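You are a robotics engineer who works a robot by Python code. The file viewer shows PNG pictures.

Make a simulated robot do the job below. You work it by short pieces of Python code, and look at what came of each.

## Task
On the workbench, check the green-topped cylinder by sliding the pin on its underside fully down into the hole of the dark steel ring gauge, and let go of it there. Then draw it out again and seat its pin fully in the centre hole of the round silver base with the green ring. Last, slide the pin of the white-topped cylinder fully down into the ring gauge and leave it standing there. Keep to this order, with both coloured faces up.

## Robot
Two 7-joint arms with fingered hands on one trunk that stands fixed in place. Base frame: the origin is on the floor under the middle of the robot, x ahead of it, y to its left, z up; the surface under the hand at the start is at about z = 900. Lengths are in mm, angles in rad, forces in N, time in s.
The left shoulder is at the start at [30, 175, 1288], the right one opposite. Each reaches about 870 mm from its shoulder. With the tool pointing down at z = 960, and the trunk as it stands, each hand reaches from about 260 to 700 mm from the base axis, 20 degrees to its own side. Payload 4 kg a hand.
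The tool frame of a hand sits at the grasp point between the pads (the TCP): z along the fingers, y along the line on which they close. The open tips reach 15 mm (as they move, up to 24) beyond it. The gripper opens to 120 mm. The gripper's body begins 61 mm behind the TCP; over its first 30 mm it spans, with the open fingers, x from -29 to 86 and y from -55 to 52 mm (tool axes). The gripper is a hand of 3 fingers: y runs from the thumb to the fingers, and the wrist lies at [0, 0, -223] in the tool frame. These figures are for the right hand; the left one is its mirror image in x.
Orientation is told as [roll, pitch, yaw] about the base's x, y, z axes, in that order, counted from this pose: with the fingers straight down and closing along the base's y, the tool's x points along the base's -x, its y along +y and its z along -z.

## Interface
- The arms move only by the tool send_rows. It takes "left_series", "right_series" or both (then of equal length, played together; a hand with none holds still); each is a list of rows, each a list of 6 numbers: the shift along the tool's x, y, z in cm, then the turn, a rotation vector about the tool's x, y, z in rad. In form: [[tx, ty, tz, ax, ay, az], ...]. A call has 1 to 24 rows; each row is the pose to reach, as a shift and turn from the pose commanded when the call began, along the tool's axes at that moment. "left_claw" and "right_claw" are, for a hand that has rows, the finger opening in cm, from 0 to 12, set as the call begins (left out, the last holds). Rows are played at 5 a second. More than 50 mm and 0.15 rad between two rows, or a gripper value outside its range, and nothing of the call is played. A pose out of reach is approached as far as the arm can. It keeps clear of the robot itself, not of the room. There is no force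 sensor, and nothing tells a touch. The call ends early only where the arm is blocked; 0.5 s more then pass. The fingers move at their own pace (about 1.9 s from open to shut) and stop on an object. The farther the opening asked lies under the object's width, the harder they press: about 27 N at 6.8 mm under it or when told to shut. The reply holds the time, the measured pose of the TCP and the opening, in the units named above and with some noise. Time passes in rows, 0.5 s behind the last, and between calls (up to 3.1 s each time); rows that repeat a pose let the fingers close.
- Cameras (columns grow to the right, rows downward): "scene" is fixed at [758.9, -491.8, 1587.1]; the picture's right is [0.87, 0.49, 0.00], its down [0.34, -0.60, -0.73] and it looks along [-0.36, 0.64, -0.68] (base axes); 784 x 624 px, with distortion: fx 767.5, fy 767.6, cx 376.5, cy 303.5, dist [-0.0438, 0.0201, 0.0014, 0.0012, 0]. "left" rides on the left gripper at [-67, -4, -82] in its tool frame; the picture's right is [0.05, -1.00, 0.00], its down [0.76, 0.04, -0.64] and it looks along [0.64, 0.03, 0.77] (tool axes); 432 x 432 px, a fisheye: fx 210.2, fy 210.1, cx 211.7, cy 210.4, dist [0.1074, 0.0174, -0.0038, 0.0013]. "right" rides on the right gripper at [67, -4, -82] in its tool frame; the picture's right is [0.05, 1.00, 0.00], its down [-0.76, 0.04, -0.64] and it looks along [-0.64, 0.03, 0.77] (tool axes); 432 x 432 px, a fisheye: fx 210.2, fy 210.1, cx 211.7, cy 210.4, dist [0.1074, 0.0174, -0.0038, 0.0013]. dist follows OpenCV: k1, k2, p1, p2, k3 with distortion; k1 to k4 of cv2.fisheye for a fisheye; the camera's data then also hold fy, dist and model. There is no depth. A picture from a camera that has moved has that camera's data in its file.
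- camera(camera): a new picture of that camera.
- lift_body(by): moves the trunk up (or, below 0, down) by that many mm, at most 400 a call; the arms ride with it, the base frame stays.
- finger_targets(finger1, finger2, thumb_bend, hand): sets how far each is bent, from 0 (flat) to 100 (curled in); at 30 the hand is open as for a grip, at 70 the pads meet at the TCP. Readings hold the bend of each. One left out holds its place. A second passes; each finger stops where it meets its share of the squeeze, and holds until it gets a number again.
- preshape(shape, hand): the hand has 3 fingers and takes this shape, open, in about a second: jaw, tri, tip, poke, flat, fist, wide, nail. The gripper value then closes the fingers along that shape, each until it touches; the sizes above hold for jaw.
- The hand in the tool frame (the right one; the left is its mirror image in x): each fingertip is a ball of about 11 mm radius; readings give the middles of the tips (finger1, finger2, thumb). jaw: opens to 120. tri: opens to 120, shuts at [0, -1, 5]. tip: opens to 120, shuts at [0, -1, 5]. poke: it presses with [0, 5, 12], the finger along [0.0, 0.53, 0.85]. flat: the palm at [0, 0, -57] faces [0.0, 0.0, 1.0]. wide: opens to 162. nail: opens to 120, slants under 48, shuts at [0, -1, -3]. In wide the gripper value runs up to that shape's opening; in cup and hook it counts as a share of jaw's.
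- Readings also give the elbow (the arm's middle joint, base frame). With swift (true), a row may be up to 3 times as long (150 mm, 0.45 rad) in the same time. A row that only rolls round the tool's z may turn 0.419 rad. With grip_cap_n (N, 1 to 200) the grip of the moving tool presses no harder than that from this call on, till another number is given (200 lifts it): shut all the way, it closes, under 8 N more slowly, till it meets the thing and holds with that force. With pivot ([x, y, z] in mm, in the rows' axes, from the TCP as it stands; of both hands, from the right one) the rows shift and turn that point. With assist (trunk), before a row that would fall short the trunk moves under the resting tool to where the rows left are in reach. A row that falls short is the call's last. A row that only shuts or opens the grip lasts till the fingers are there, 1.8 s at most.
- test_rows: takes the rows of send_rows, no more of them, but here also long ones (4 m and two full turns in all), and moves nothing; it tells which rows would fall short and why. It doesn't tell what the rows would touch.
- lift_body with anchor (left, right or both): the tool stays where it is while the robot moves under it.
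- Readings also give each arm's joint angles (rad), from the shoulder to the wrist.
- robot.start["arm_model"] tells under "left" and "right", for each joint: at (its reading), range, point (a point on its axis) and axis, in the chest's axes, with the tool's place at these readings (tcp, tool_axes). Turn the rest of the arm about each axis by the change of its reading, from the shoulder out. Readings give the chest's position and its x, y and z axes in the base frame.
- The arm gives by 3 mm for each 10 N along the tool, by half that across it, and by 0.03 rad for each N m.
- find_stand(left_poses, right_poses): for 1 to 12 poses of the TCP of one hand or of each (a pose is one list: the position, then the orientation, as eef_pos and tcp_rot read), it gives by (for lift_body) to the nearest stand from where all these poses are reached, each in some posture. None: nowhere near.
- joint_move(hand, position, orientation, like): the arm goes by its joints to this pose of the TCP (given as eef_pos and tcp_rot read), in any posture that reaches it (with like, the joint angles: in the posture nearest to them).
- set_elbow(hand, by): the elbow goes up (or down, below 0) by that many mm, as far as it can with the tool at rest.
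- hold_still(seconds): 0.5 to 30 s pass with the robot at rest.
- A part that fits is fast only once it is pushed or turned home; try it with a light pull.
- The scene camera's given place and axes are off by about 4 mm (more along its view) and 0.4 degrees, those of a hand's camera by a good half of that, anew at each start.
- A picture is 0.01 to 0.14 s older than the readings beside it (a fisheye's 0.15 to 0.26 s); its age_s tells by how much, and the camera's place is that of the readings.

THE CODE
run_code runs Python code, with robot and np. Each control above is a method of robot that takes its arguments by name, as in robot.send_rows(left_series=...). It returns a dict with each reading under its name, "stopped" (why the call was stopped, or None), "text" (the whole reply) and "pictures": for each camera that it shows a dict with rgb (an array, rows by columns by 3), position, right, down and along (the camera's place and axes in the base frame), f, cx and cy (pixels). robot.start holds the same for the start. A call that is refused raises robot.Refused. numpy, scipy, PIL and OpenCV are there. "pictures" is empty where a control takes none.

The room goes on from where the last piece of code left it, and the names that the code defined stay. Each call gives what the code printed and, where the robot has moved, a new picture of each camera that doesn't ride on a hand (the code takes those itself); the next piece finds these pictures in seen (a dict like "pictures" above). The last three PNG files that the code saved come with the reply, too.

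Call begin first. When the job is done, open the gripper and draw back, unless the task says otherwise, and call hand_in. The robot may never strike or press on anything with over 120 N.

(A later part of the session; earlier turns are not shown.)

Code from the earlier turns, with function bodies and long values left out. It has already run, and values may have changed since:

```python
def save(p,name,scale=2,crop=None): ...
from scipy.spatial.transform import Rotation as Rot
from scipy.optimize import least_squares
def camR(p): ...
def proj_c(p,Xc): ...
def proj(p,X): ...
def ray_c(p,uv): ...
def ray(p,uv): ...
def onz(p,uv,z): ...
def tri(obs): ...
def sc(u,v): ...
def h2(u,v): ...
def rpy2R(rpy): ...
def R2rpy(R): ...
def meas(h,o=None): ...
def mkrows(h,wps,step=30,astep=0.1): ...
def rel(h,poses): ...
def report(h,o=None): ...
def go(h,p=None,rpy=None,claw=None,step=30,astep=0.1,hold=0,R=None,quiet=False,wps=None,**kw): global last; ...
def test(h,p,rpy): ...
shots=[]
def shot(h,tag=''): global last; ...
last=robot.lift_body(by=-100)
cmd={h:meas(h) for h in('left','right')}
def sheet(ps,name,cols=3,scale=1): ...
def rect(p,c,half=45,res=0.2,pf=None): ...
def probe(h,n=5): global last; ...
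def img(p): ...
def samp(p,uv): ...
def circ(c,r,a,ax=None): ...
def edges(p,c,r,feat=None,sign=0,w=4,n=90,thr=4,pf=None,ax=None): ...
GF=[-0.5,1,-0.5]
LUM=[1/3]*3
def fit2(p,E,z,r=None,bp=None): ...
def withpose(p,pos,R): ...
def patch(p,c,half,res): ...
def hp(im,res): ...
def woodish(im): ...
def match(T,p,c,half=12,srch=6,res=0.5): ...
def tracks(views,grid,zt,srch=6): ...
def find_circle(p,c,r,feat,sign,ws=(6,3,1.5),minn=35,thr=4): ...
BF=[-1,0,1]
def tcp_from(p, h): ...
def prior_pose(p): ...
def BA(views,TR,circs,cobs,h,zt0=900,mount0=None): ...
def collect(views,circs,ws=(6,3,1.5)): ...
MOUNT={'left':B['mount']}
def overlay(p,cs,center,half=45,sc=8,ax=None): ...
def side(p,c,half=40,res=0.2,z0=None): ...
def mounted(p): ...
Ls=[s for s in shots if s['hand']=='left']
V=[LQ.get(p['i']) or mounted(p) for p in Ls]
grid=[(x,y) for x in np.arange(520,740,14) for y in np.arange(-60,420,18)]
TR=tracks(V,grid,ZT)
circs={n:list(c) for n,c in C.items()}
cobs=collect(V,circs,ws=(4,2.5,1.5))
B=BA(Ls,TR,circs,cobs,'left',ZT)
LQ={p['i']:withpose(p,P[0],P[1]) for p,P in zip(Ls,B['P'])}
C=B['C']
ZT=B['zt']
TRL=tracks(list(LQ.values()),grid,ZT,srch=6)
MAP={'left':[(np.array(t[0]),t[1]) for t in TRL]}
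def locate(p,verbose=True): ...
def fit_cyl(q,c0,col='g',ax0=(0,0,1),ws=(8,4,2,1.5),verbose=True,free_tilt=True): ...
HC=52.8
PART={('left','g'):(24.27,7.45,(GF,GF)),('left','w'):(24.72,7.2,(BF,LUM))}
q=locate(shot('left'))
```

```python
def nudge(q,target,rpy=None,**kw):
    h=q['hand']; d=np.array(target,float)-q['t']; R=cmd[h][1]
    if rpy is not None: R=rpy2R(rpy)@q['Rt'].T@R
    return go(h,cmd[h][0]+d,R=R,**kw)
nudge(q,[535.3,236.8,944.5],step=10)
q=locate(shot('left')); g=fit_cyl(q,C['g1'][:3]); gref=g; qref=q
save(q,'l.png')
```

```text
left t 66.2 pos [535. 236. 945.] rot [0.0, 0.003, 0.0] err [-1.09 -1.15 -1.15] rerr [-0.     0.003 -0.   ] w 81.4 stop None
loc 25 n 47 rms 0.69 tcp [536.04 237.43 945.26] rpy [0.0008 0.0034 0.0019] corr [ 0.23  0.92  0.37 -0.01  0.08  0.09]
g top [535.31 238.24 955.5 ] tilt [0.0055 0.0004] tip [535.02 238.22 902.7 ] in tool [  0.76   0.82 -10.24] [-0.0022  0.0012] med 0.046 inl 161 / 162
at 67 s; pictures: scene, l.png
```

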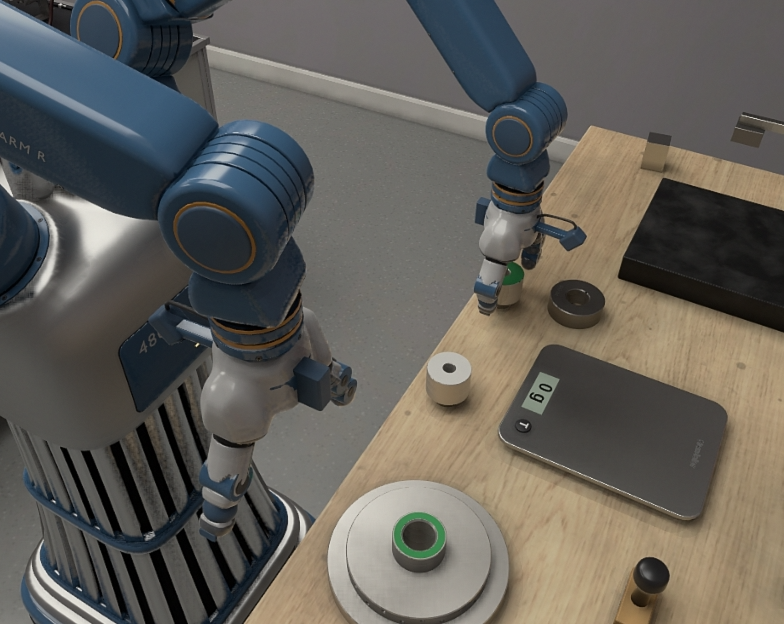

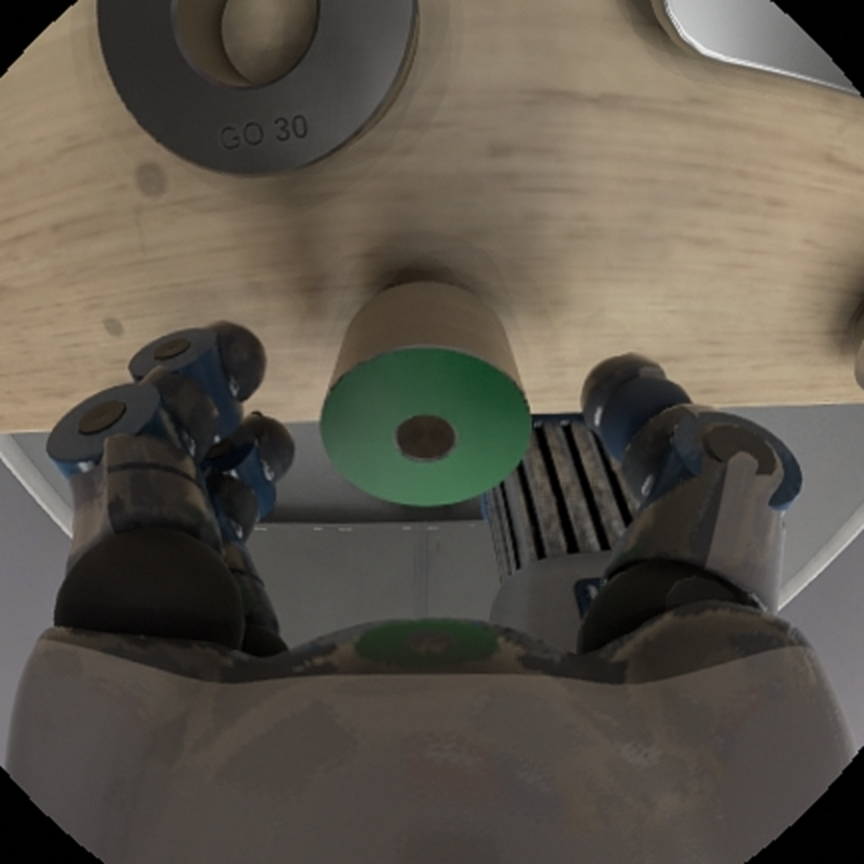

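```python
nudge(q,[535.4,236.9,944.8],claw=58,hold=3)
q=locate(shot('left')); g=fit_cyl(q,C['g1'][:3]); print(last['left_fingertips'])
o=go('left',claw=0,hold=8,grip_cap_n=5)
q=locate(shot('left')); g=fit_cyl(q,C['g1'][:3]); print(last['left_fingertips'],last['left_gripper_width'])
o=go('left',claw=0,hold=5,grip_cap_n=25)
q=locate(shot('left')); g=fit_cyl(q,C['g1'][:3]); print(last['left_fingertips'],last['left_gripper_width'])
save(q,'l.png')
```

```text
left t 68.6 pos [535.5 236.3 944.2] rot [0.0, 0.001, 0.0] err [ 0.05 -0.32 -1.49] rerr [-0.     0.001 -0.   ] w 57.8 stop None
loc 26 n 50 rms 0.82 tcp [535.53 236.9  945.03] rpy [0.001  0.0034 0.0018] corr [-0.12  0.54  0.49  0.01  0.08  0.08]
g top [535.41 238.21 955.6 ] tilt [ 0.0045 -0.0006] tip [535.17 238.24 902.8 ] in tool [  0.16   1.32 -10.57] [-0.0011  0.0004] med 0.043 inl 162 / 162
[[-14.8, 39.4, 5.2], [14.6, 40.5, 5.2], [0.8, -40.9, 3.4]]
left t 71.9 pos [535.2 236.2 943.9] rot [0.002, 0.001, 0.0] err [-0.25 -0.42 -1.79] rerr [ 0.002  0.001 -0.   ] w 41.3 stop None
loc 27 n 52 rms 0.71 tcp [535.16 236.81 944.77] rpy [0.0018 0.003  0.0017] corr [ 0.07  0.36  0.46 -0.01  0.19  0.15]
g top [535.26 238.56 955.82] tilt [0.0011 0.0083] tip [535.2  238.12 903.02] in tool [ -0.07   1.76 -11.05] [0.0019 0.0101] med 0.055 inl 162 / 162
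[[-16.2, 31.5, 5.0], [14.7, 31.1, 5.2], [-0.6, -33.4, 3.3]] 41.3
left t 74.3 pos [533.5 235.6 945. ] rot [0.0, 0.001, 0.0] err [-1.95 -1.02 -0.69] rerr [-0.     0.001 -0.   ] w 39.7 stop None
loc 28 n 54 rms 0.71 tcp [534.8  236.35 945.2 ] rpy [0.0009 0.0038 0.0018] corr [0.81 0.48 0.18 0.05 0.15 0.16]
g top [534.69 238.55 956.6 ] tilt [0.0072 0.0177] tip [534.31 237.61 903.81] in tool [  0.15   2.21 -11.4 ] [-0.0034  0.0186] med 0.046 inl 162 / 162
[[-16.2, 31.2, 4.6], [15.5, 30.3, 4.6], [-0.1, -31.0, 3.4]] 39.4
at 75 s; pictures: scene, l.png
```

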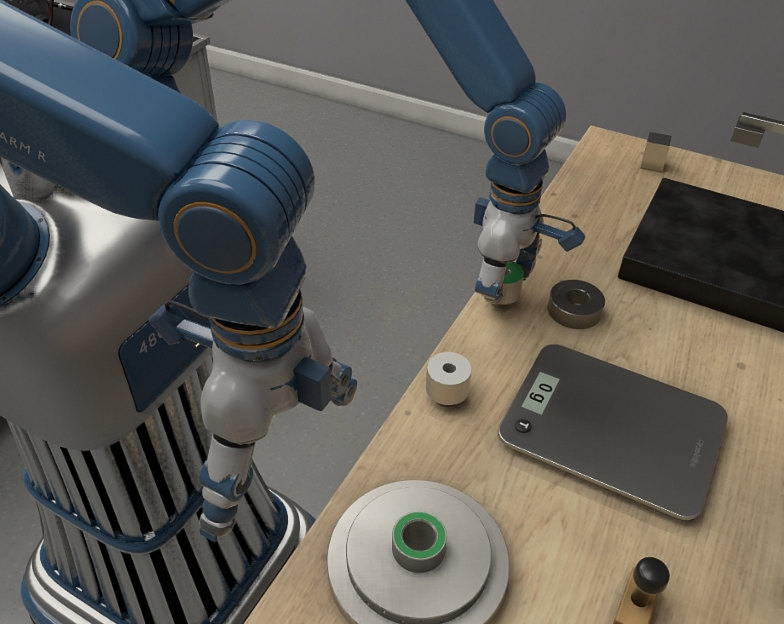

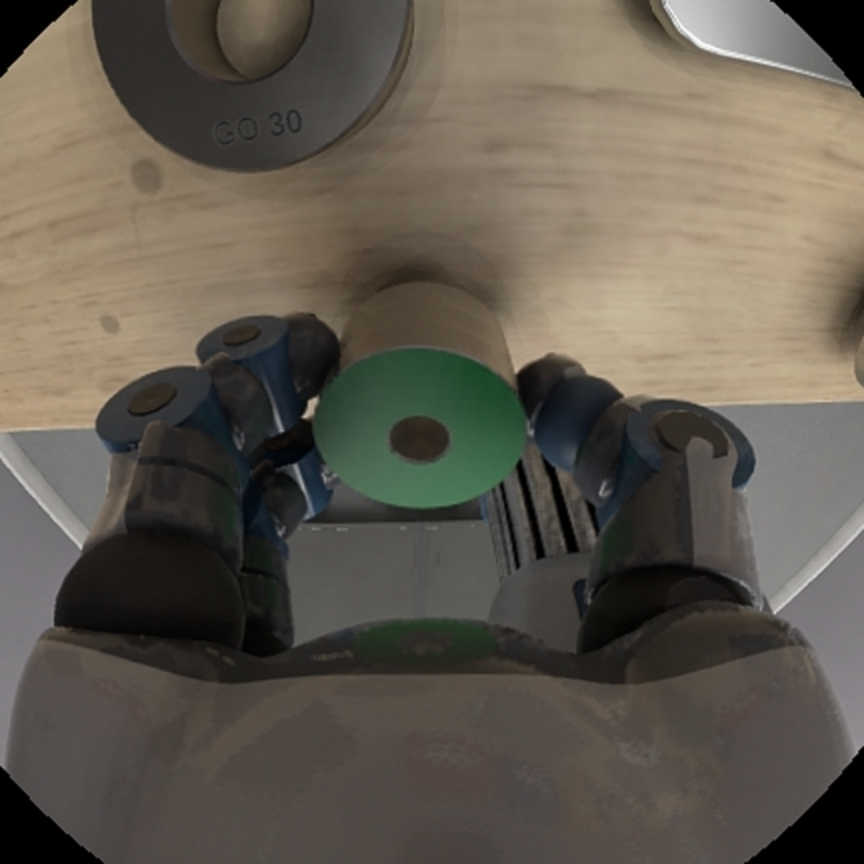

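```python
def held(q,g,col='g',**kw):
    return fit_cyl(q,q['t']+q['Rt']@g['ct'],col,ax0=q['Rt']@g['at'],**kw)
go('left',cmd['left'][0]+[0,0,12],step=4)
q=locate(shot('left')); g=held(q,g)
go('left',cmd['left'][0]+[0,0,35],step=10)
q=locate(shot('left')); g=held(q,g); print(last['left_fingertips'],last['left_gripper_width'])
save(q,'l.png')
s=robot.camera(camera='scene')['pictures']['scene']; save(s,'s.png',5,(440,180,640,360))
```

```text
left t 75.9 pos [535.3 235.2 957.7] rot [0.0, 0.003, 0.0] err [-0.15 -1.42  0.01] rerr [-0.     0.003 -0.   ] w 39.4 stop None
loc 29 n 70 rms 0.68 tcp [535.42 236.53 958.33] rpy [0.001  0.0039 0.0017] corr [-0.22  0.66  0.77  0.17  0.17  0.15]
g top [535.26 238.72 969.81] tilt [0.0023 0.0168] tip [535.14 237.83 917.02] in tool [  0.2    2.2  -11.48] [0.0016 0.0178] med 0.055 inl 161 / 162
left t 77.7 pos [534.  235.3 992.7] rot [0.0, 0.001, 0.0] err [-1.45 -1.32  0.01] rerr [-0.     0.001 -0.   ] w 39.9 stop None
loc 30 n 104 rms 0.65 tcp [534.56 236.55 992.72] rpy [0.001  0.0046 0.0017] corr [0.58 0.24 0.76 0.07 0.17 0.07]
g top [ 534.54  238.71 1004.23] tilt [0.0067 0.016 ] tip [534.19 237.87 951.44] in tool [  0.06   2.17 -11.51] [-0.0021  0.0171] med 0.059 inl 162 / 162
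[[-15.5, 30.0, 5.2], [14.9, 30.2, 4.6], [-0.1, -31.0, 3.4]] 39.9
at 78 s; pictures: scene, l.png, s.png
```

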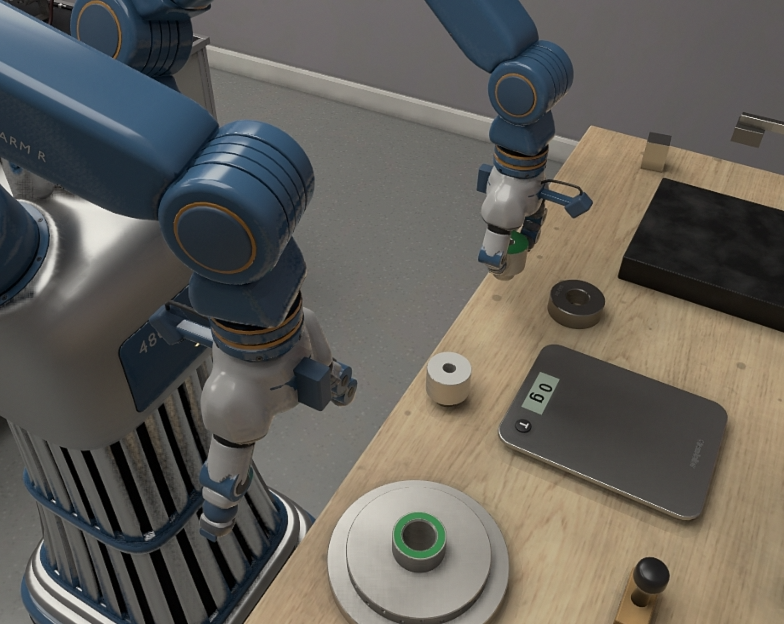

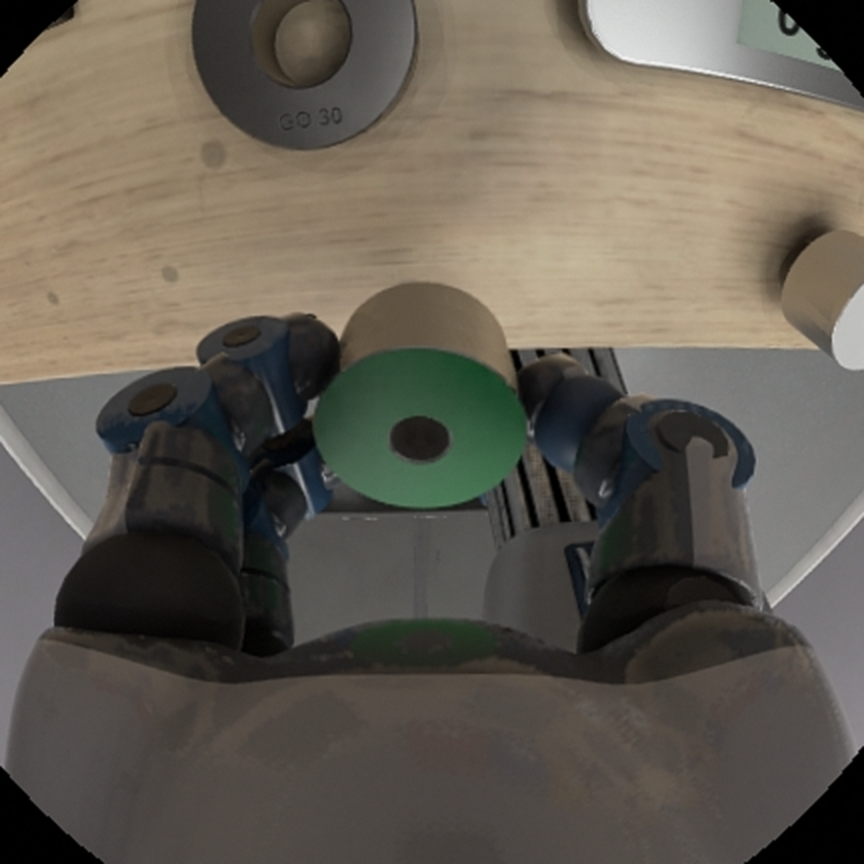

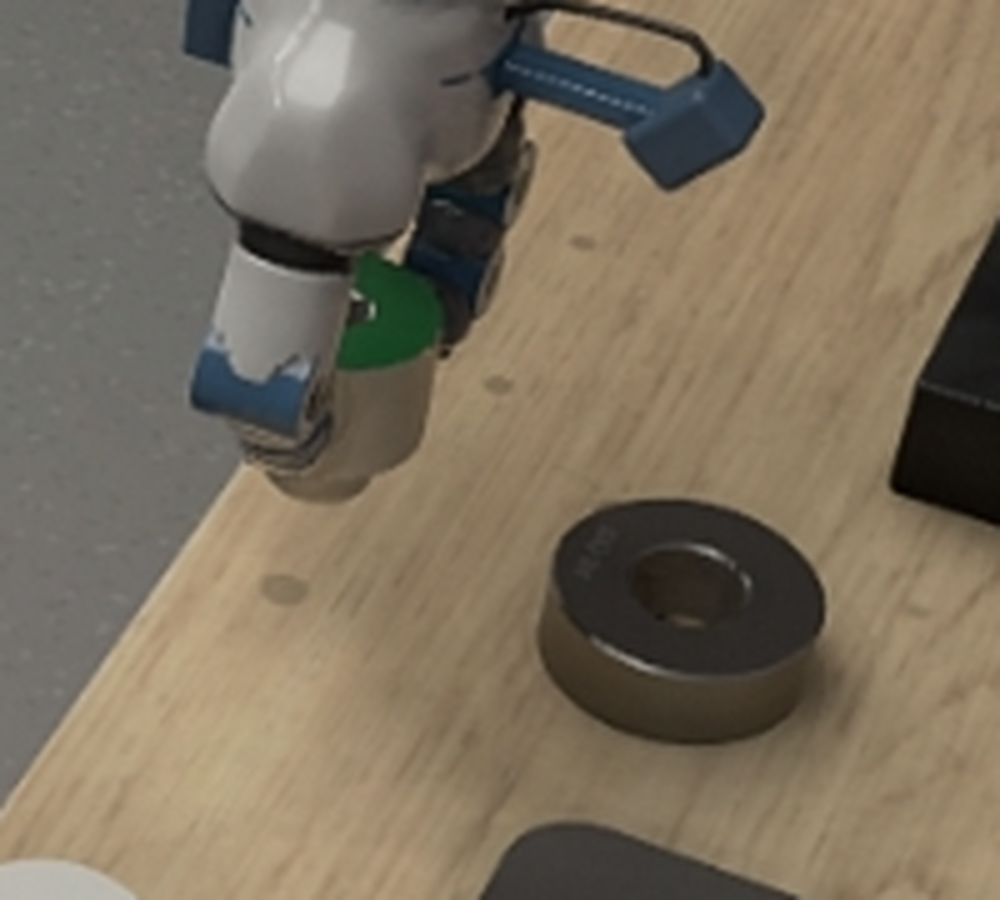

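```python
BIAS={'left':np.array([0.004,0.0,0])}
def true_axis(q,g):
    a=g['ax']-BIAS[q['hand']]; a/=np.linalg.norm(a); return a,g['c']-a*HC
def align(q,g,target,rot=True,**kw):
    h=q['hand']; a,tip=true_axis(q,g)
    dR=Rot.from_rotvec(np.cross(a,[0,0,1])).as_matrix() if rot else np.eye(3)
    d=np.array(target,float)-(q['t']+dR@(tip-q['t']))
    print('move',np.round(d,2),'turn',np.round(np.cross(a,[0,0,1]),4) if rot else 0)
    return go(h,cmd[h][0]+d,R=dR@cmd[h][1],**kw)
def gauge_fit(q,c=None,ws=(4,2,1.5),mask=None):
    c=np.array(C['gauge'][:3] if c is None else c,float); r=C['gauge'][3]
    for w in ws:
        E=edges(q,c,r,BF,-1,w,n=180,thr=2.5)
        if mask is not None: E=E[mask(E)]
        x,e,n=fit2(q,E,c[2],r); c[:2]=x[:2]
    d=np.linalg.norm(onz(q,E,c[2])[:,:2]-c[:2],axis=1)-r
    print('gauge',np.round(c,2),'med',round(e,3),'inl',(np.abs(d)<0.3).sum(),'/',n)
    return c
G=C['gauge'][:3].copy()
gauge_fit(q)
align(q,g,G+[0,0,22],step=20)
q=locate(shot('left')); g=held(q,g); gauge_fit(q); print('tip-G',np.round(true_axis(q,g)[1]-G,2))
save(q,'l.png')
```

```text
gauge [625.17 269.87 926.48] med 0.101 inl 97 / 106
move [90.58 31.4  -2.99] turn [ 0.016  -0.0027  0.    ]
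left t 79.6 pos [623.8 268.1 989. ] rot [0.013, 0.0, 0.002] err [-2.23  0.08 -0.7 ] rerr [-0.003   0.0027  0.002 ] w 39.7 stop None
loc 31 n 48 rms 0.94 tcp [623.27 268.33 988.99] rpy [0.0157 0.0006 0.0018] corr [ 0.1  -0.53 -0.44  0.12  0.09 -0.01]
g top [ 623.08  270.16 1000.51] tilt [-0.0074 -0.0032] tip [623.47 270.33 947.71] in tool [  0.19   2.01 -11.49] [0.0079 0.0126] med 0.062 inl 162 / 162
gauge [625.05 270.03 926.48] med 0.173 inl 84 / 115
tip-G [-1.41  0.41 21.23]
at 80 s; pictures: scene, l.png
```

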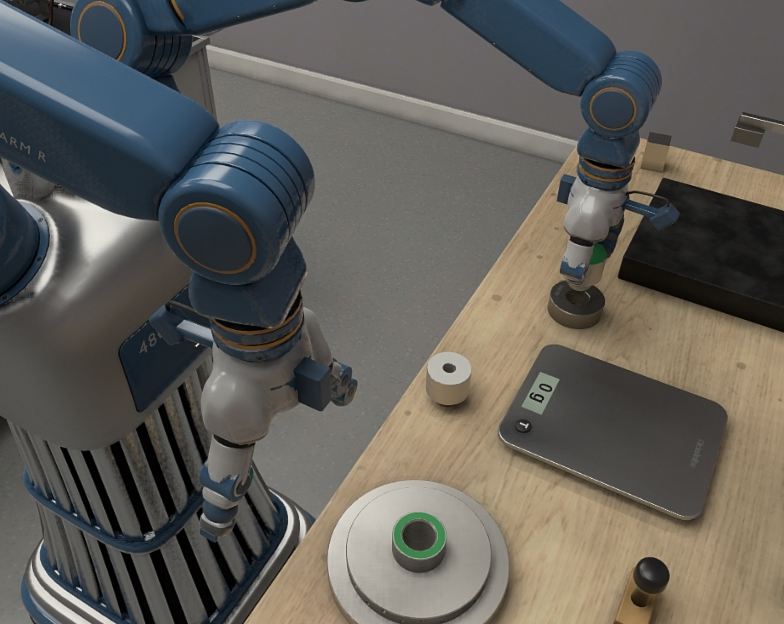

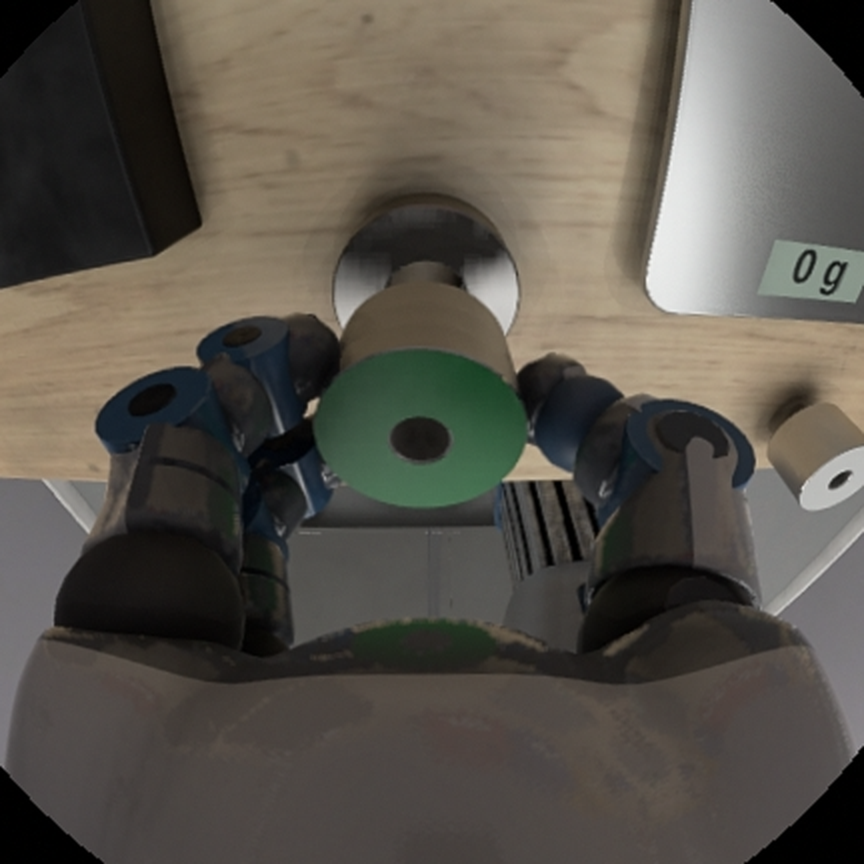

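```python
def bottom_edges(q,c,ax,hb=34.3,rb=25,w=2.5,span=55):
    cb=np.array(c)-np.array(ax)*hb
    E=edges(q,cb,rb,None,0,w,n=180,ax=ax,thr=2)
    v=ray(q,E); X=q['position']+v*(((cb-q['position'])@ax)/(v@ax))[:,None]
    d=(q['position']-cb)[:2]; d/=np.linalg.norm(d); u=(X-cb)[:,:2]; ang=np.degrees(np.arctan2(d[0]*u[:,1]-d[1]*u[:,0],u@d))
    k=np.abs(ang)<span
    return E[k],X[k],ang[k],cb
QQ={}
for i in (24,25,26,27,28,29,30,31):
    qq=locate(shots[i],False); QQ[i]=qq
    gg=fit_cyl(qq,C['g1'][:3],verbose=False) if i<28 else held(qq,g,verbose=False)
    g0=fit_cyl(qq,gg['c'],ax0=(0,0,1) if i<27 else qq['Rt']@np.array([0,0.017,-1]),free_tilt=False,verbose=False,ws=(2,1.5))
    E,X,ang,cb=bottom_edges(qq,g0['c'],g0['ax']/np.linalg.norm(g0['ax']))
    dr=np.linalg.norm(X-cb,axis=1)-25
    print(i,np.round(g0['ct'],2),len(E),np.round([np.median(dr[(ang>a)&(ang<a+22)]) for a in (-55,-33,-11,11,33)],2))
sheet([np.asarray(shots[i]['rgb'])[120:270,140:290] for i in (26,28,30,31)],'o.png',2,4)
```

```text
24 [-1.01  0.31 27.69] 54 [-0.32  0.77 -0.3  -0.41 -0.25]
25 [  0.62   0.82 -10.42] 55 [-0.29 -0.41 -0.36 -0.35 -0.21]
26 [  0.05   1.33 -10.71] 54 [-0.42 -0.4  -0.43 -0.4  -0.44]
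27 [ -0.05   1.81 -11.01] 54 [-0.43 -0.39 -0.31 -0.26 -0.18]
28 [  0.06   2.2  -11.51] 54 [-0.43 -0.45 -0.38 -0.44 -0.38]
29 [  0.24   2.19 -11.42] 53 [-0.24 -0.23 -0.32 -0.27 -0.3 ]
30 [  0.02   2.17 -11.57] 55 [-0.42 -0.44 -0.44 -0.45 -0.45]
31 [  0.44   2.07 -11.16] 52 [-0.21  0.01 -0.04  0.02 -0.05]
at 80 s; pictures: o.png
```

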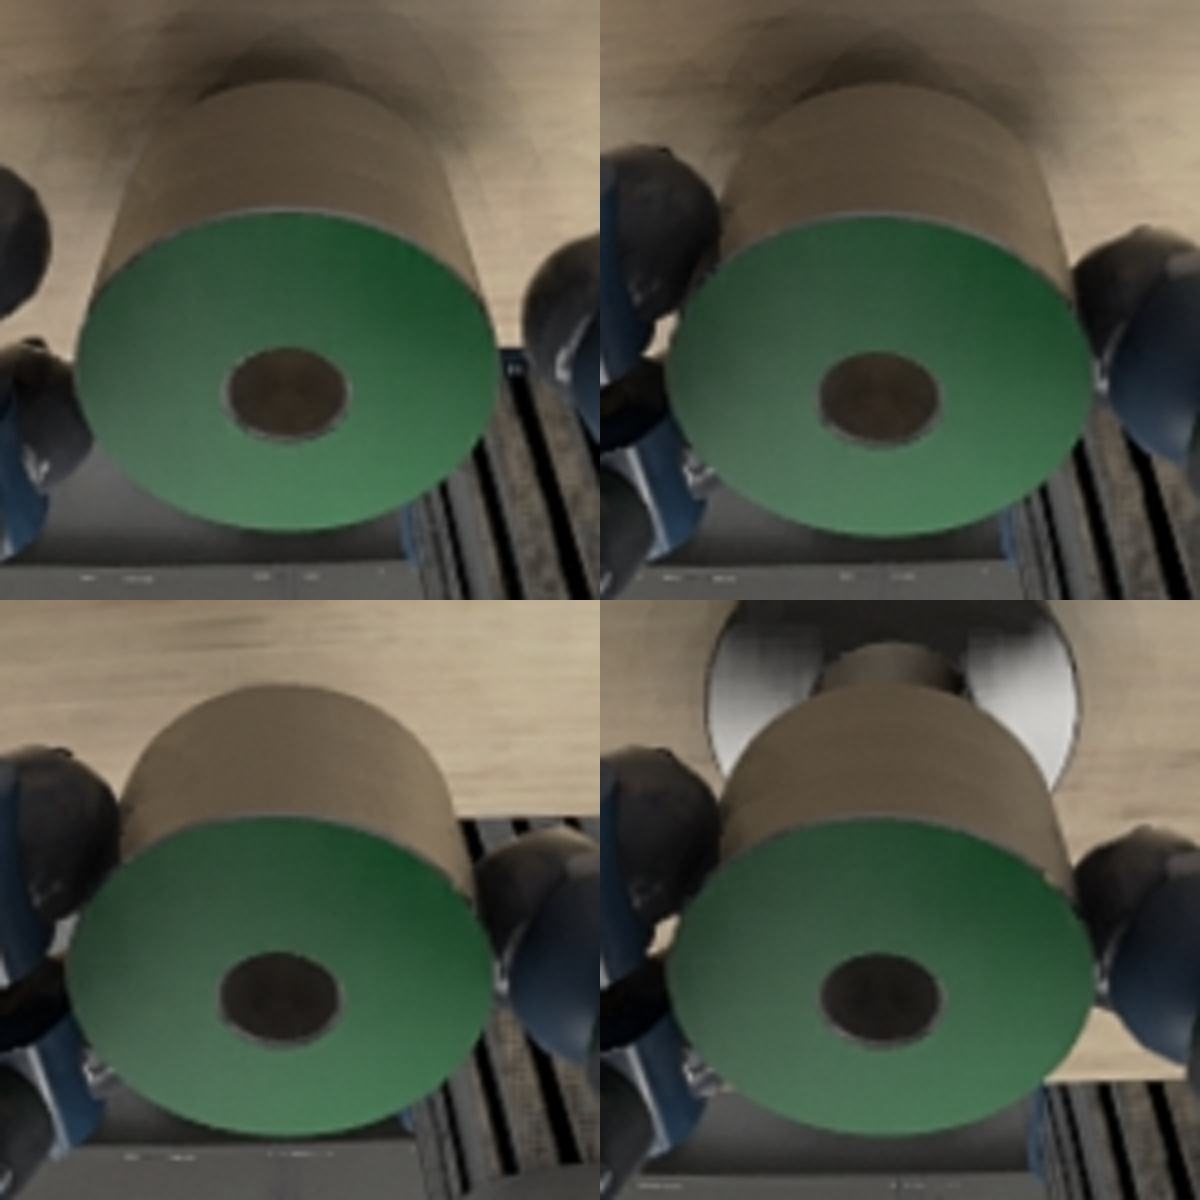

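```python
def fit_full(q,g0,col='g',hb=33.3,verbose=True,ws=(3,1.5)):
    ro,ri,F=PART[(q['hand'],col)]; c=g0['c'].copy(); ax=g0['ax'].copy()
    for w in ws:
        Eo=edges(q,c,ro,F[0],-1,w,n=120,ax=ax,thr=3); Ei=edges(q,c,ri,F[1],1,w,n=40,ax=ax,thr=3)
        Eb=bottom_edges(q,c,ax,hb,25,w,span=58)[0]
        v=ray(q,np.r_[Eo,Ei,Eb]); rr=np.r_[np.full(len(Eo),ro),np.full(len(Ei),ri),np.full(len(Eb),25)]; hh=np.r_[np.zeros(len(Eo)+len(Ei)),np.full(len(Eb),hb)]
        def f(x):
            a=np.array([x[3]/100,x[4]/100,1]); a/=np.linalg.norm(a); cc=x[:3]-hh[:,None]*a
            X=q['position']+v*(((cc-q['position'])@a)/(v@a))[:,None]
            return np.linalg.norm(X-cc,axis=1)-rr
        s=least_squares(f,np.r_[c,ax[:2]/ax[2]*100],loss='cauchy',f_scale=0.12); c=s.x[:3]
        ax=np.array([s.x[3]/100,s.x[4]/100,1]); ax/=np.linalg.norm(ax)
    out=dict(c=c,ax=ax,tip=c-ax*HC,ct=q['Rt'].T@(c-q['t']),at=q['Rt'].T@ax); out['tt']=out['ct']-out['at']*HC
    if verbose: print(col,'FULL top',np.round(c,2),'tilt',np.round(ax[:2],4),'tip',np.round(out['tip'],2),'| tool',np.round(out['ct'],2),np.round(out['at'][:2],4),'tip',np.round(out['tt'],2),'inl',(np.abs(s.fun)<0.25).sum(),'/',len(s.fun))
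    return out
GG={}
for i,qq in QQ.items():
    GG[i]=fit_full(qq,fit_cyl(qq,C['g1'][:3],verbose=False) if i<28 else held(qq,g,verbose=False))
BIAS['left']=np.zeros(3)
def avg(gs):
    at=np.mean([x['at'] for x in gs],0); return dict(ct=np.mean([x['ct'] for x in gs],0),at=at/np.linalg.norm(at))
def world(q,gt):
    c=q['t']+q['Rt']@gt['ct']; ax=q['Rt']@gt['at']; return dict(gt,c=c,ax=ax,tip=c-ax*HC)
gt=avg([GG[i] for i in (28,29,30,31)])
align(q,world(q,gt),G+[0,0,3.5],step=6)
def look(h,gt,G,col='g'):
    q=locate(shot(h)); g=fit_full(q,held(q,gt,col,verbose=False),col); w=world(q,gt)
    print('   tip-hole (seen)',np.round(g['tip']-G,2),'(rigid)',np.round(w['tip']-G,2),'tilt rigid',np.round(w['ax'][:2],4),'w',last[h+'_gripper_width'])
    return q,g
q,g=look('left',gt,G); gauge_fit(q)
save(q,'l.png')
```

```text
g FULL top [535.35 238.2  955.5 ] tilt [ 0.005  -0.0008] tip [535.09 238.24 902.7 ] | tool [-0.94  0.33 27.85] [-0.0015  0.0001] tip [-0.86  0.32 80.65] inl 204 / 211
g FULL top [535.43 238.24 955.63] tilt [ 0.0023 -0.0005] tip [535.3  238.26 902.83] | tool [  0.65   0.82 -10.37] [0.0011 0.0003] tip [ 0.59  0.81 42.43] inl 212 / 218
g FULL top [535.47 238.21 955.68] tilt [ 0.0026 -0.0005] tip [535.33 238.24 902.88] | tool [  0.09   1.32 -10.64] [0.0008 0.0005] tip [ 0.05  1.3  42.16] inl 207 / 214
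g FULL top [535.23 238.56 955.79] tilt [0.0019 0.008 ] tip [535.13 238.13 902.99] | tool [ -0.04   1.76 -11.02] [0.0011 0.0098] tip [-0.1   1.25 41.78] inl 211 / 217
g FULL top [534.7  238.55 956.61] tilt [0.0068 0.0173] tip [534.35 237.63 903.82] | tool [  0.13   2.21 -11.42] [-0.003   0.0182] tip [ 0.29  1.25 41.37] inl 214 / 217
g FULL top [535.24 238.72 969.77] tilt [0.0033 0.017 ] tip [535.06 237.82 916.98] | tool [  0.23   2.2  -11.44] [0.0005 0.018 ] tip [ 0.2   1.25 41.35] inl 213 / 217
g FULL top [ 534.49  238.71 1004.16] tilt [0.0086 0.0164] tip [534.03 237.85 951.37] | tool [  0.12   2.17 -11.44] [-0.004   0.0175] tip [ 0.33  1.25 41.35] inl 216 / 218
g FULL top [ 623.05  270.17 1000.46] tilt [-0.0063 -0.0032] tip [623.38 270.34 947.66] | tool [  0.23   2.01 -11.44] [0.0068 0.0125] tip [-0.13  1.35 41.35] inl 208 / 216
move [  2.    -0.37 -17.68] turn [ 0.0008 -0.0005  0.    ]
left t 81.0 pos [626.7 269.3 970.4] rot [0.013, 0.0, 0.002] err [-1.33  1.65 -1.62] rerr [-0.0038  0.0031  0.002 ] w 39.8 stop None
loc 32 n 35 rms 0.83 tcp [626.59 268.23 970.79] rpy [ 0.0158 -0.0009  0.0019] corr [-0.21 -1.03 -0.55  0.13  0.09 -0.01]
g FULL top [626.31 270.08 982.17] tilt [-0.0142 -0.0047] tip [627.06 270.33 929.37] | tool [  0.27   2.03 -11.34] [0.0133 0.0111] tip [-0.43  1.44 41.45] inl 217 / 218
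   tip-hole (seen) [1.97 0.4  2.89] (rigid) [1.36 0.23 2.98] tilt rigid [-0.001   0.0008] w 39.8
gauge [625.17 269.98 926.48] med 0.155 inl 73 / 95
at 82 s; pictures: scene, l.png
```

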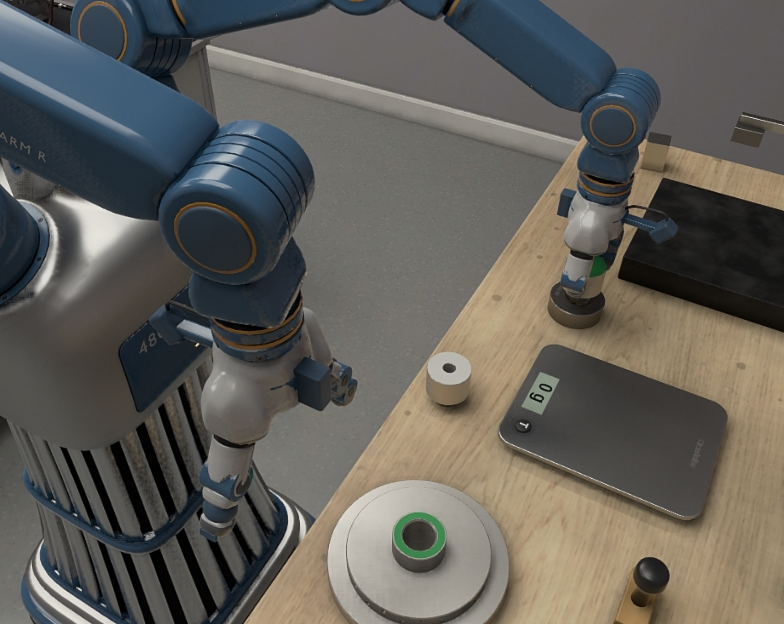

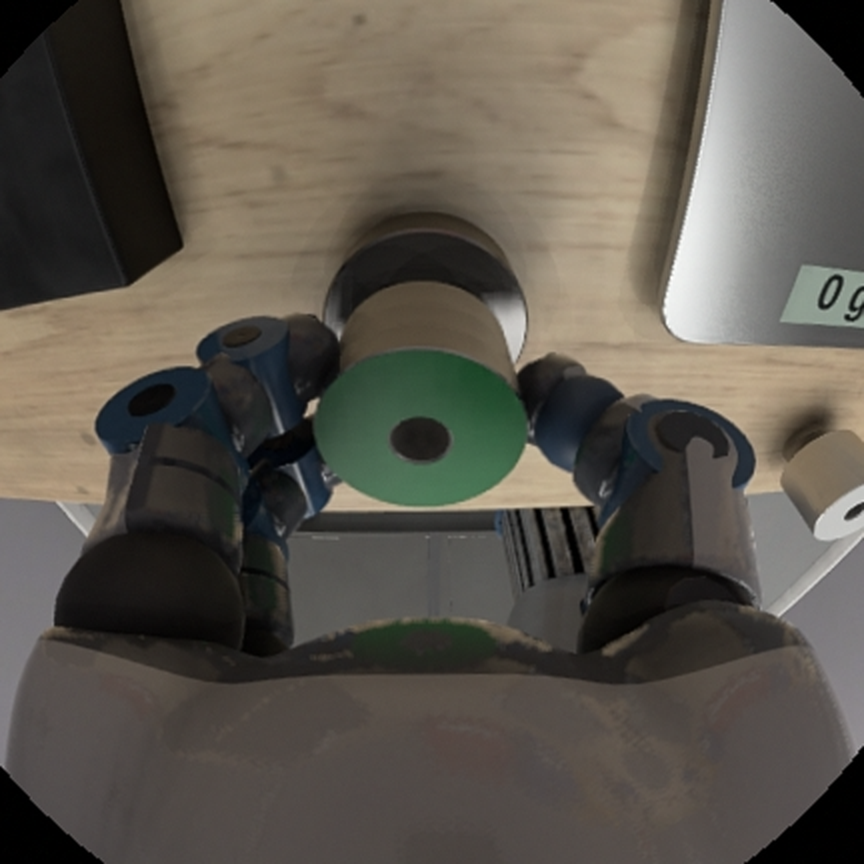

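```python
for it in range(4):
    align(q,g,G+[0,0,2.5],step=3,hold=1)
    gt=avg([g]); q,g=look('left',gt,G)
    if np.linalg.norm((g['tip']-G)[:2])<0.35 and np.linalg.norm(g['ax'][:2])<0.006: break
gauge_fit(q)
```

```text
move [-1.38 -0.21 -0.38] turn [-0.0047  0.0142  0.    ]
left t 82.0 pos [626.9 267.4 971.1] rot [0.018, 0.012, 0.003] err [ 0.25 -0.04 -0.54] rerr [0.0058 0.0009 0.003 ] w 39.8 stop None
loc 33 n 37 rms 0.78 tcp [625.22 267.27 970.74] rpy [0.0195 0.0128 0.0019] corr [-1.63 -0.58 -0.13  0.08  0.13 -0.04]
g FULL top [625.13 269.06 982.2 ] tilt [ 0.0003 -0.0085] tip [625.11 269.51 929.41] | tool [  0.23   2.01 -11.42] [0.0125 0.011 ] tip [-0.43  1.43 41.37] inl 213 / 218
   tip-hole (seen) [ 0.02 -0.41  2.93] (rigid) [ 0.02 -0.4   2.85] tilt rigid [-0.0005 -0.0084] w 39.8
move [-0.03  0.77 -0.41] turn [-0.0085 -0.0003  0.    ]
left t 83.2 pos [625.8 267.5 969.6] rot [0.005, 0.016, 0.002] err [-0.83 -0.71 -1.63] rerr [0.0014 0.0052 0.0021] w 39.8 stop None
loc 34 n 37 rms 0.79 tcp [625.5  267.95 970.5 ] rpy [0.0073 0.0166 0.0018] corr [-0.62 -0.15  0.57  0.09  0.14 -0.03]
g FULL top [625.45 269.87 981.92] tilt [0.0043 0.0043] tip [625.22 269.64 929.13] | tool [  0.24   2.   -11.41] [0.0123 0.0116] tip [-0.41  1.39 41.38] inl 209 / 218
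   tip-hole (seen) [ 0.12 -0.29  2.65] (rigid) [ 0.14 -0.25  2.66] tilt rigid [0.0041 0.0037] w 39.8
move [-0.3   0.11 -0.15] turn [ 0.0043 -0.0043  0.    ]
left t 84.3 pos [624.5 268.9 969.7] rot [0.011, 0.009, 0.001] err [-1.82  0.58 -1.37] rerr [0.0031 0.0025 0.0011] w 39.8 stop None
loc 35 n 34 rms 0.76 tcp [624.73 268.38 970.33] rpy [0.0112 0.0094 0.0018] corr [ 0.51 -0.46 -0.11  0.03  0.1   0.04]
g FULL top [624.59 270.26 981.75] tilt [-0.0036  0.0008] tip [624.78 270.22 928.96] | tool [  0.24   2.01 -11.4 ] [0.0131 0.012 ] tip [-0.45  1.38 41.39] inl 208 / 218
   tip-hole (seen) [-0.31  0.29  2.48] (rigid) [-0.35  0.31  2.49] tilt rigid [-0.0029  0.0003] w 39.8
move [ 0.46 -0.33  0.02] turn [ 0.0008  0.0036 -0.    ]
left t 85.3 pos [625.1 268.8 969.3] rot [0.011, 0.009, 0.001] err [-1.69  0.81 -1.79] rerr [ 0.0023 -0.0011  0.0011] w 39.8 stop None
loc 36 n 37 rms 0.82 tcp [625.26 268.45 970.04] rpy [0.0112 0.0097 0.0018] corr [-1.22 -0.43 -0.05  0.14  0.14  0.02]
g FULL top [625.11 270.34 981.45] tilt [-0.0029  0.0006] tip [625.27 270.31 928.65] | tool [  0.25   2.02 -11.39] [0.0126 0.0118] tip [-0.42  1.4  41.4 ] inl 216 / 218
   tip-hole (seen) [0.17 0.38 2.17] (rigid) [0.2  0.36 2.18] tilt rigid [-0.0034  0.0008] w 39.8
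gauge [625.24 269.96 926.48] med 0.114 inl 85 / 100
at 86 s; pictures: scene
```

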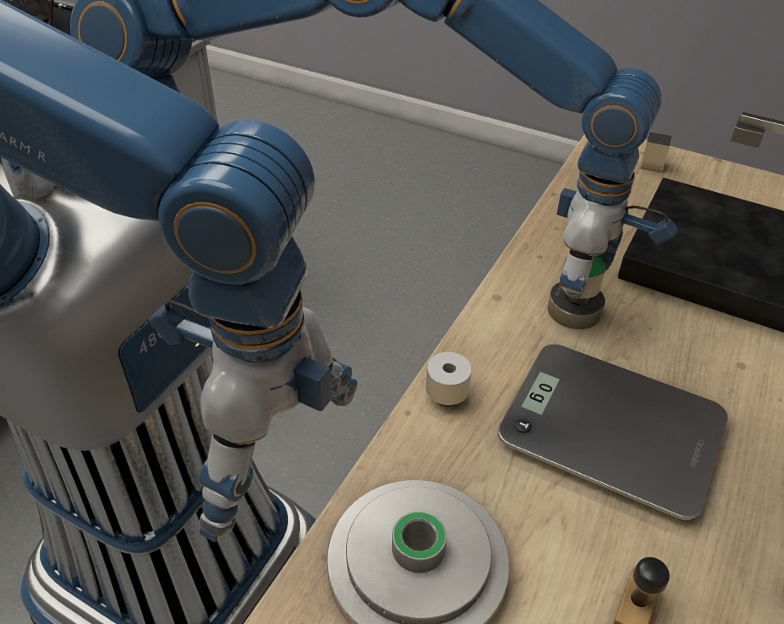

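```python
gt=avg([g])
for z in (0.5,-2,-5):
    align(q,g,G+[0,0,z],rot=False,step=1.5,hold=1)
    q,g=look('left',gt,G)
    if (g['tip']-G)[2]>z+1.2 or np.linalg.norm((g['tip']-G)[:2])>0.9: print('check'); break
gauge_fit(q); save(q,'l.png')
```

```text
move [-0.17 -0.38 -1.67] turn 0
left t 86.5 pos [626.1 267.2 969.1] rot [0.011, 0.009, 0.001] err [-0.51 -0.41 -0.32] rerr [ 0.0023 -0.0011  0.0011] w 39.8 stop None
loc 37 n 35 rms 0.84 tcp [625.48 268.02 968.88] rpy [0.0114 0.0102 0.0018] corr [-0.49  0.35 -0.2   0.17  0.05  0.02]
g FULL top [625.32 269.92 980.24] tilt [-0.0032  0.0012] tip [625.49 269.85 927.44] | tool [  0.27   2.03 -11.34] [0.0134 0.0126] tip [-0.44  1.36 41.45] inl 211 / 218
   tip-hole (seen) [ 0.39 -0.07  0.97] (rigid) [ 0.37 -0.04  1.01] tilt rigid [-0.0024  0.0004] w 39.8
move [-0.39  0.07 -2.97] turn 0
left t 87.7 pos [625.1 267.2 966.4] rot [0.011, 0.009, 0.001] err [-1.12 -0.48 -0.05] rerr [ 0.0023 -0.0011  0.0011] w 39.8 stop None
loc 38 n 28 rms 0.75 tcp [624.97 267.19 966.01] rpy [0.0116 0.0089 0.0018] corr [-0.21  0.12  0.33  0.12  0.    0.  ]
g FULL top [624.77 269.08 977.37] tilt [-0.0066  0.0005] tip [625.12 269.05 924.57] | tool [  0.3    2.02 -11.34] [0.0156 0.0121] tip [-0.52  1.38 41.45] inl 213 / 218
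   tip-hole (seen) [ 0.02 -0.87 -1.9 ] (rigid) [-0.08 -0.86 -1.86] tilt rigid [-0.0037  0.0002] w 39.8
move [-0.02  0.87 -3.1 ] turn 0
left t 89.1 pos [624.4 267.3 963.2] rot [0.011, 0.009, 0.001] err [-1.8  -1.25 -0.16] rerr [ 0.0023 -0.0011  0.0011] w 39.8 stop None
loc 39 n 27 rms 0.82 tcp [624.87 268.06 962.95] rpy [0.0119 0.0093 0.0018] corr [-0.1  -0.13 -0.17  0.14 -0.03  0.01]
g FULL top [624.6  269.59 974.26] tilt [-0.0073 -0.0069] tip [624.99 269.95 921.46] | tool [  0.38   1.67 -11.29] [0.0167 0.005 ] tip [-0.5   1.4  41.51] inl 212 / 218
   tip-hole (seen) [-0.11  0.03 -5.01] (rigid) [-0.19  0.02 -4.91] tilt rigid [-0.0033 -0.0001] w 39.8
gauge [625.22 269.87 926.48] med 0.185 inl 58 / 91
at 90 s; pictures: scene, l.png
```

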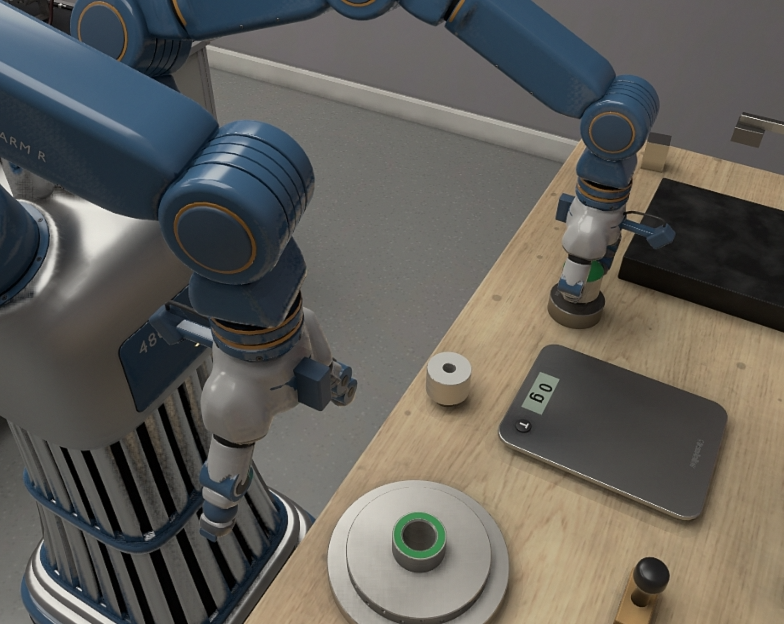

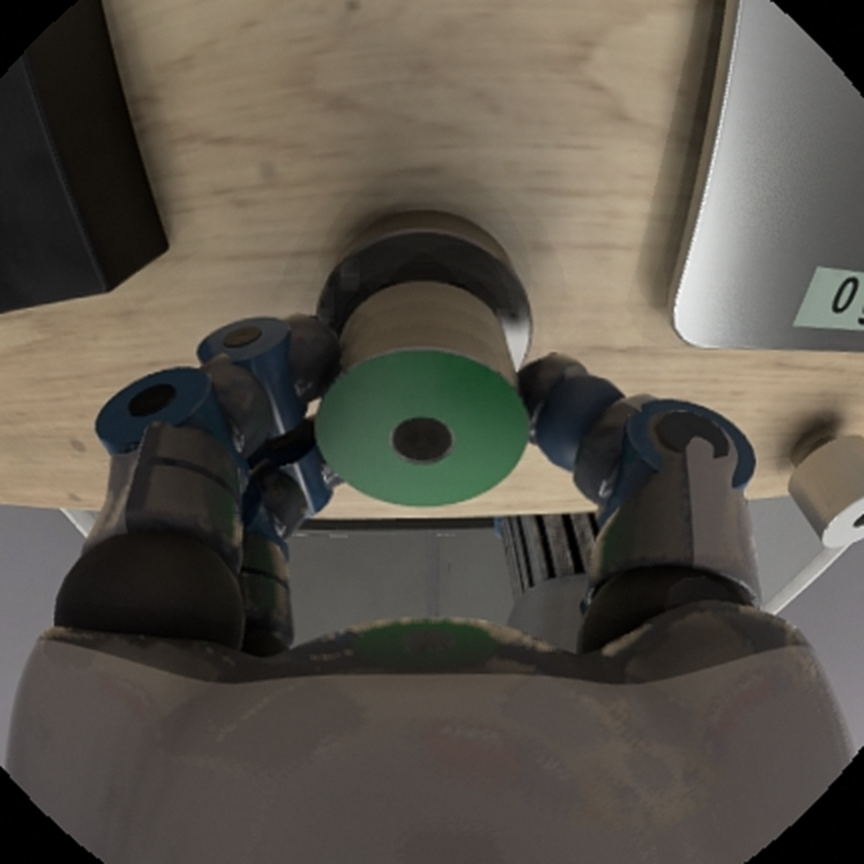

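```python
for z in (-9,-13,-17,-19.5):
    align(q,g,G+[0,0,z],rot=False,step=2,hold=1)
    q,g=look('left',gt,G)
    if (g['tip']-G)[2]>z+1.2 or np.linalg.norm((g['tip']-G)[:2])>0.9: print('check'); break
gauge_fit(q); save(q,'l.png')
```

```text
move [ 0.11 -0.03 -3.99] turn 0
left t 90.3 pos [626.5 268.6 957.4] rot [0.011, 0.009, 0.001] err [ 0.19  0.08 -1.97] rerr [ 0.0023 -0.0011  0.0011] w 39.8 stop None
loc 40 n 25 rms 0.69 tcp [624.69 268.49 958.96] rpy [0.0119 0.0091 0.0017] corr [-1.26 -0.63  1.31  0.16 -0.02  0.08]
g FULL top [624.45 270.02 970.31] tilt [-0.0063 -0.0074] tip [624.79 270.41 917.51] | tool [  0.34   1.66 -11.32] [0.0155 0.0045] tip [-0.47  1.43 41.47] inl 218 / 218
   tip-hole (seen) [-0.31  0.48 -8.97] (rigid) [-0.37  0.45 -8.9 ] tilt rigid [-0.0035 -0.0001] w 39.8
move [ 0.31 -0.48 -4.03] turn 0
left t 91.7 pos [624.9 268.7 954.6] rot [0.011, 0.009, 0.001] err [-1.72  0.66 -0.74] rerr [ 0.0023 -0.0011  0.0011] w 39.8 stop None
loc 41 n 25 rms 0.78 tcp [625.21 268.01 954.78] rpy [0.0125 0.0077 0.0013] corr [-0.56 -0.8  -0.22  0.22 -0.07  0.04]
g FULL top [624.92 269.51 966.11] tilt [-0.0084 -0.0087] tip [625.36 269.97 913.31] | tool [  0.37   1.64 -11.31] [0.0161 0.0038] tip [-0.48  1.44 41.48] inl 213 / 218
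   tip-hole (seen) [  0.27   0.05 -13.16] (rigid) [  0.21   0.   -13.09] tilt rigid [-0.0049 -0.0007] w 39.8
move [-0.27 -0.05 -3.84] turn 0
left t 93.1 pos [625.3 268.  950.8] rot [0.011, 0.009, 0.001] err [-1.05  0.01 -0.7 ] rerr [ 0.0023 -0.0011  0.0011] w 39.8 stop None
loc 42 n 25 rms 0.78 tcp [624.62 267.97 951.36] rpy [0.0126 0.0087 0.0016] corr [-0.84 -0.78  0.29  0.2   0.07  0.07]
g FULL top [624.33 269.47 962.64] tilt [-0.0054 -0.01  ] tip [624.61 270.   909.85] | tool [  0.38   1.64 -11.27] [0.0142 0.0027] tip [-0.36  1.5  41.53] inl 210 / 215
   tip-hole (seen) [ -0.48   0.07 -16.63] (rigid) [ -0.43  -0.03 -16.51] tilt rigid [-0.0039 -0.0008] w 39.8
move [ 0.48 -0.07 -2.87] turn 0
left t 94.3 pos [626.2 268.5 950.3] rot [0.009, 0.009, 0.001] err [-0.63  0.58  1.67] rerr [ 0.0003 -0.0011  0.0011] w 39.8 stop None
loc 43 n 25 rms 0.81 tcp [625.34 267.99 950.71] rpy [0.0113 0.0088 0.0012] corr [-0.82 -0.05  0.18  0.25 -0.03 -0.03]
g FULL top [625.   269.56 962.24] tilt [-0.0001 -0.0038] tip [625.   269.76 909.44] | tool [  0.44   1.7  -11.5 ] [0.0089 0.0075] tip [-3.000e-02  1.300e+00  4.129e+01] inl 214 / 217
   tip-hole (seen) [ -0.09  -0.17 -17.04] (rigid) [  0.3   -0.07 -17.15] tilt rigid [-0.0038  0.0005] w 40.0
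check
gauge [625.39 269.96 926.48] med 0.101 inl 53 / 62
at 95 s; pictures: scene, l.png
```

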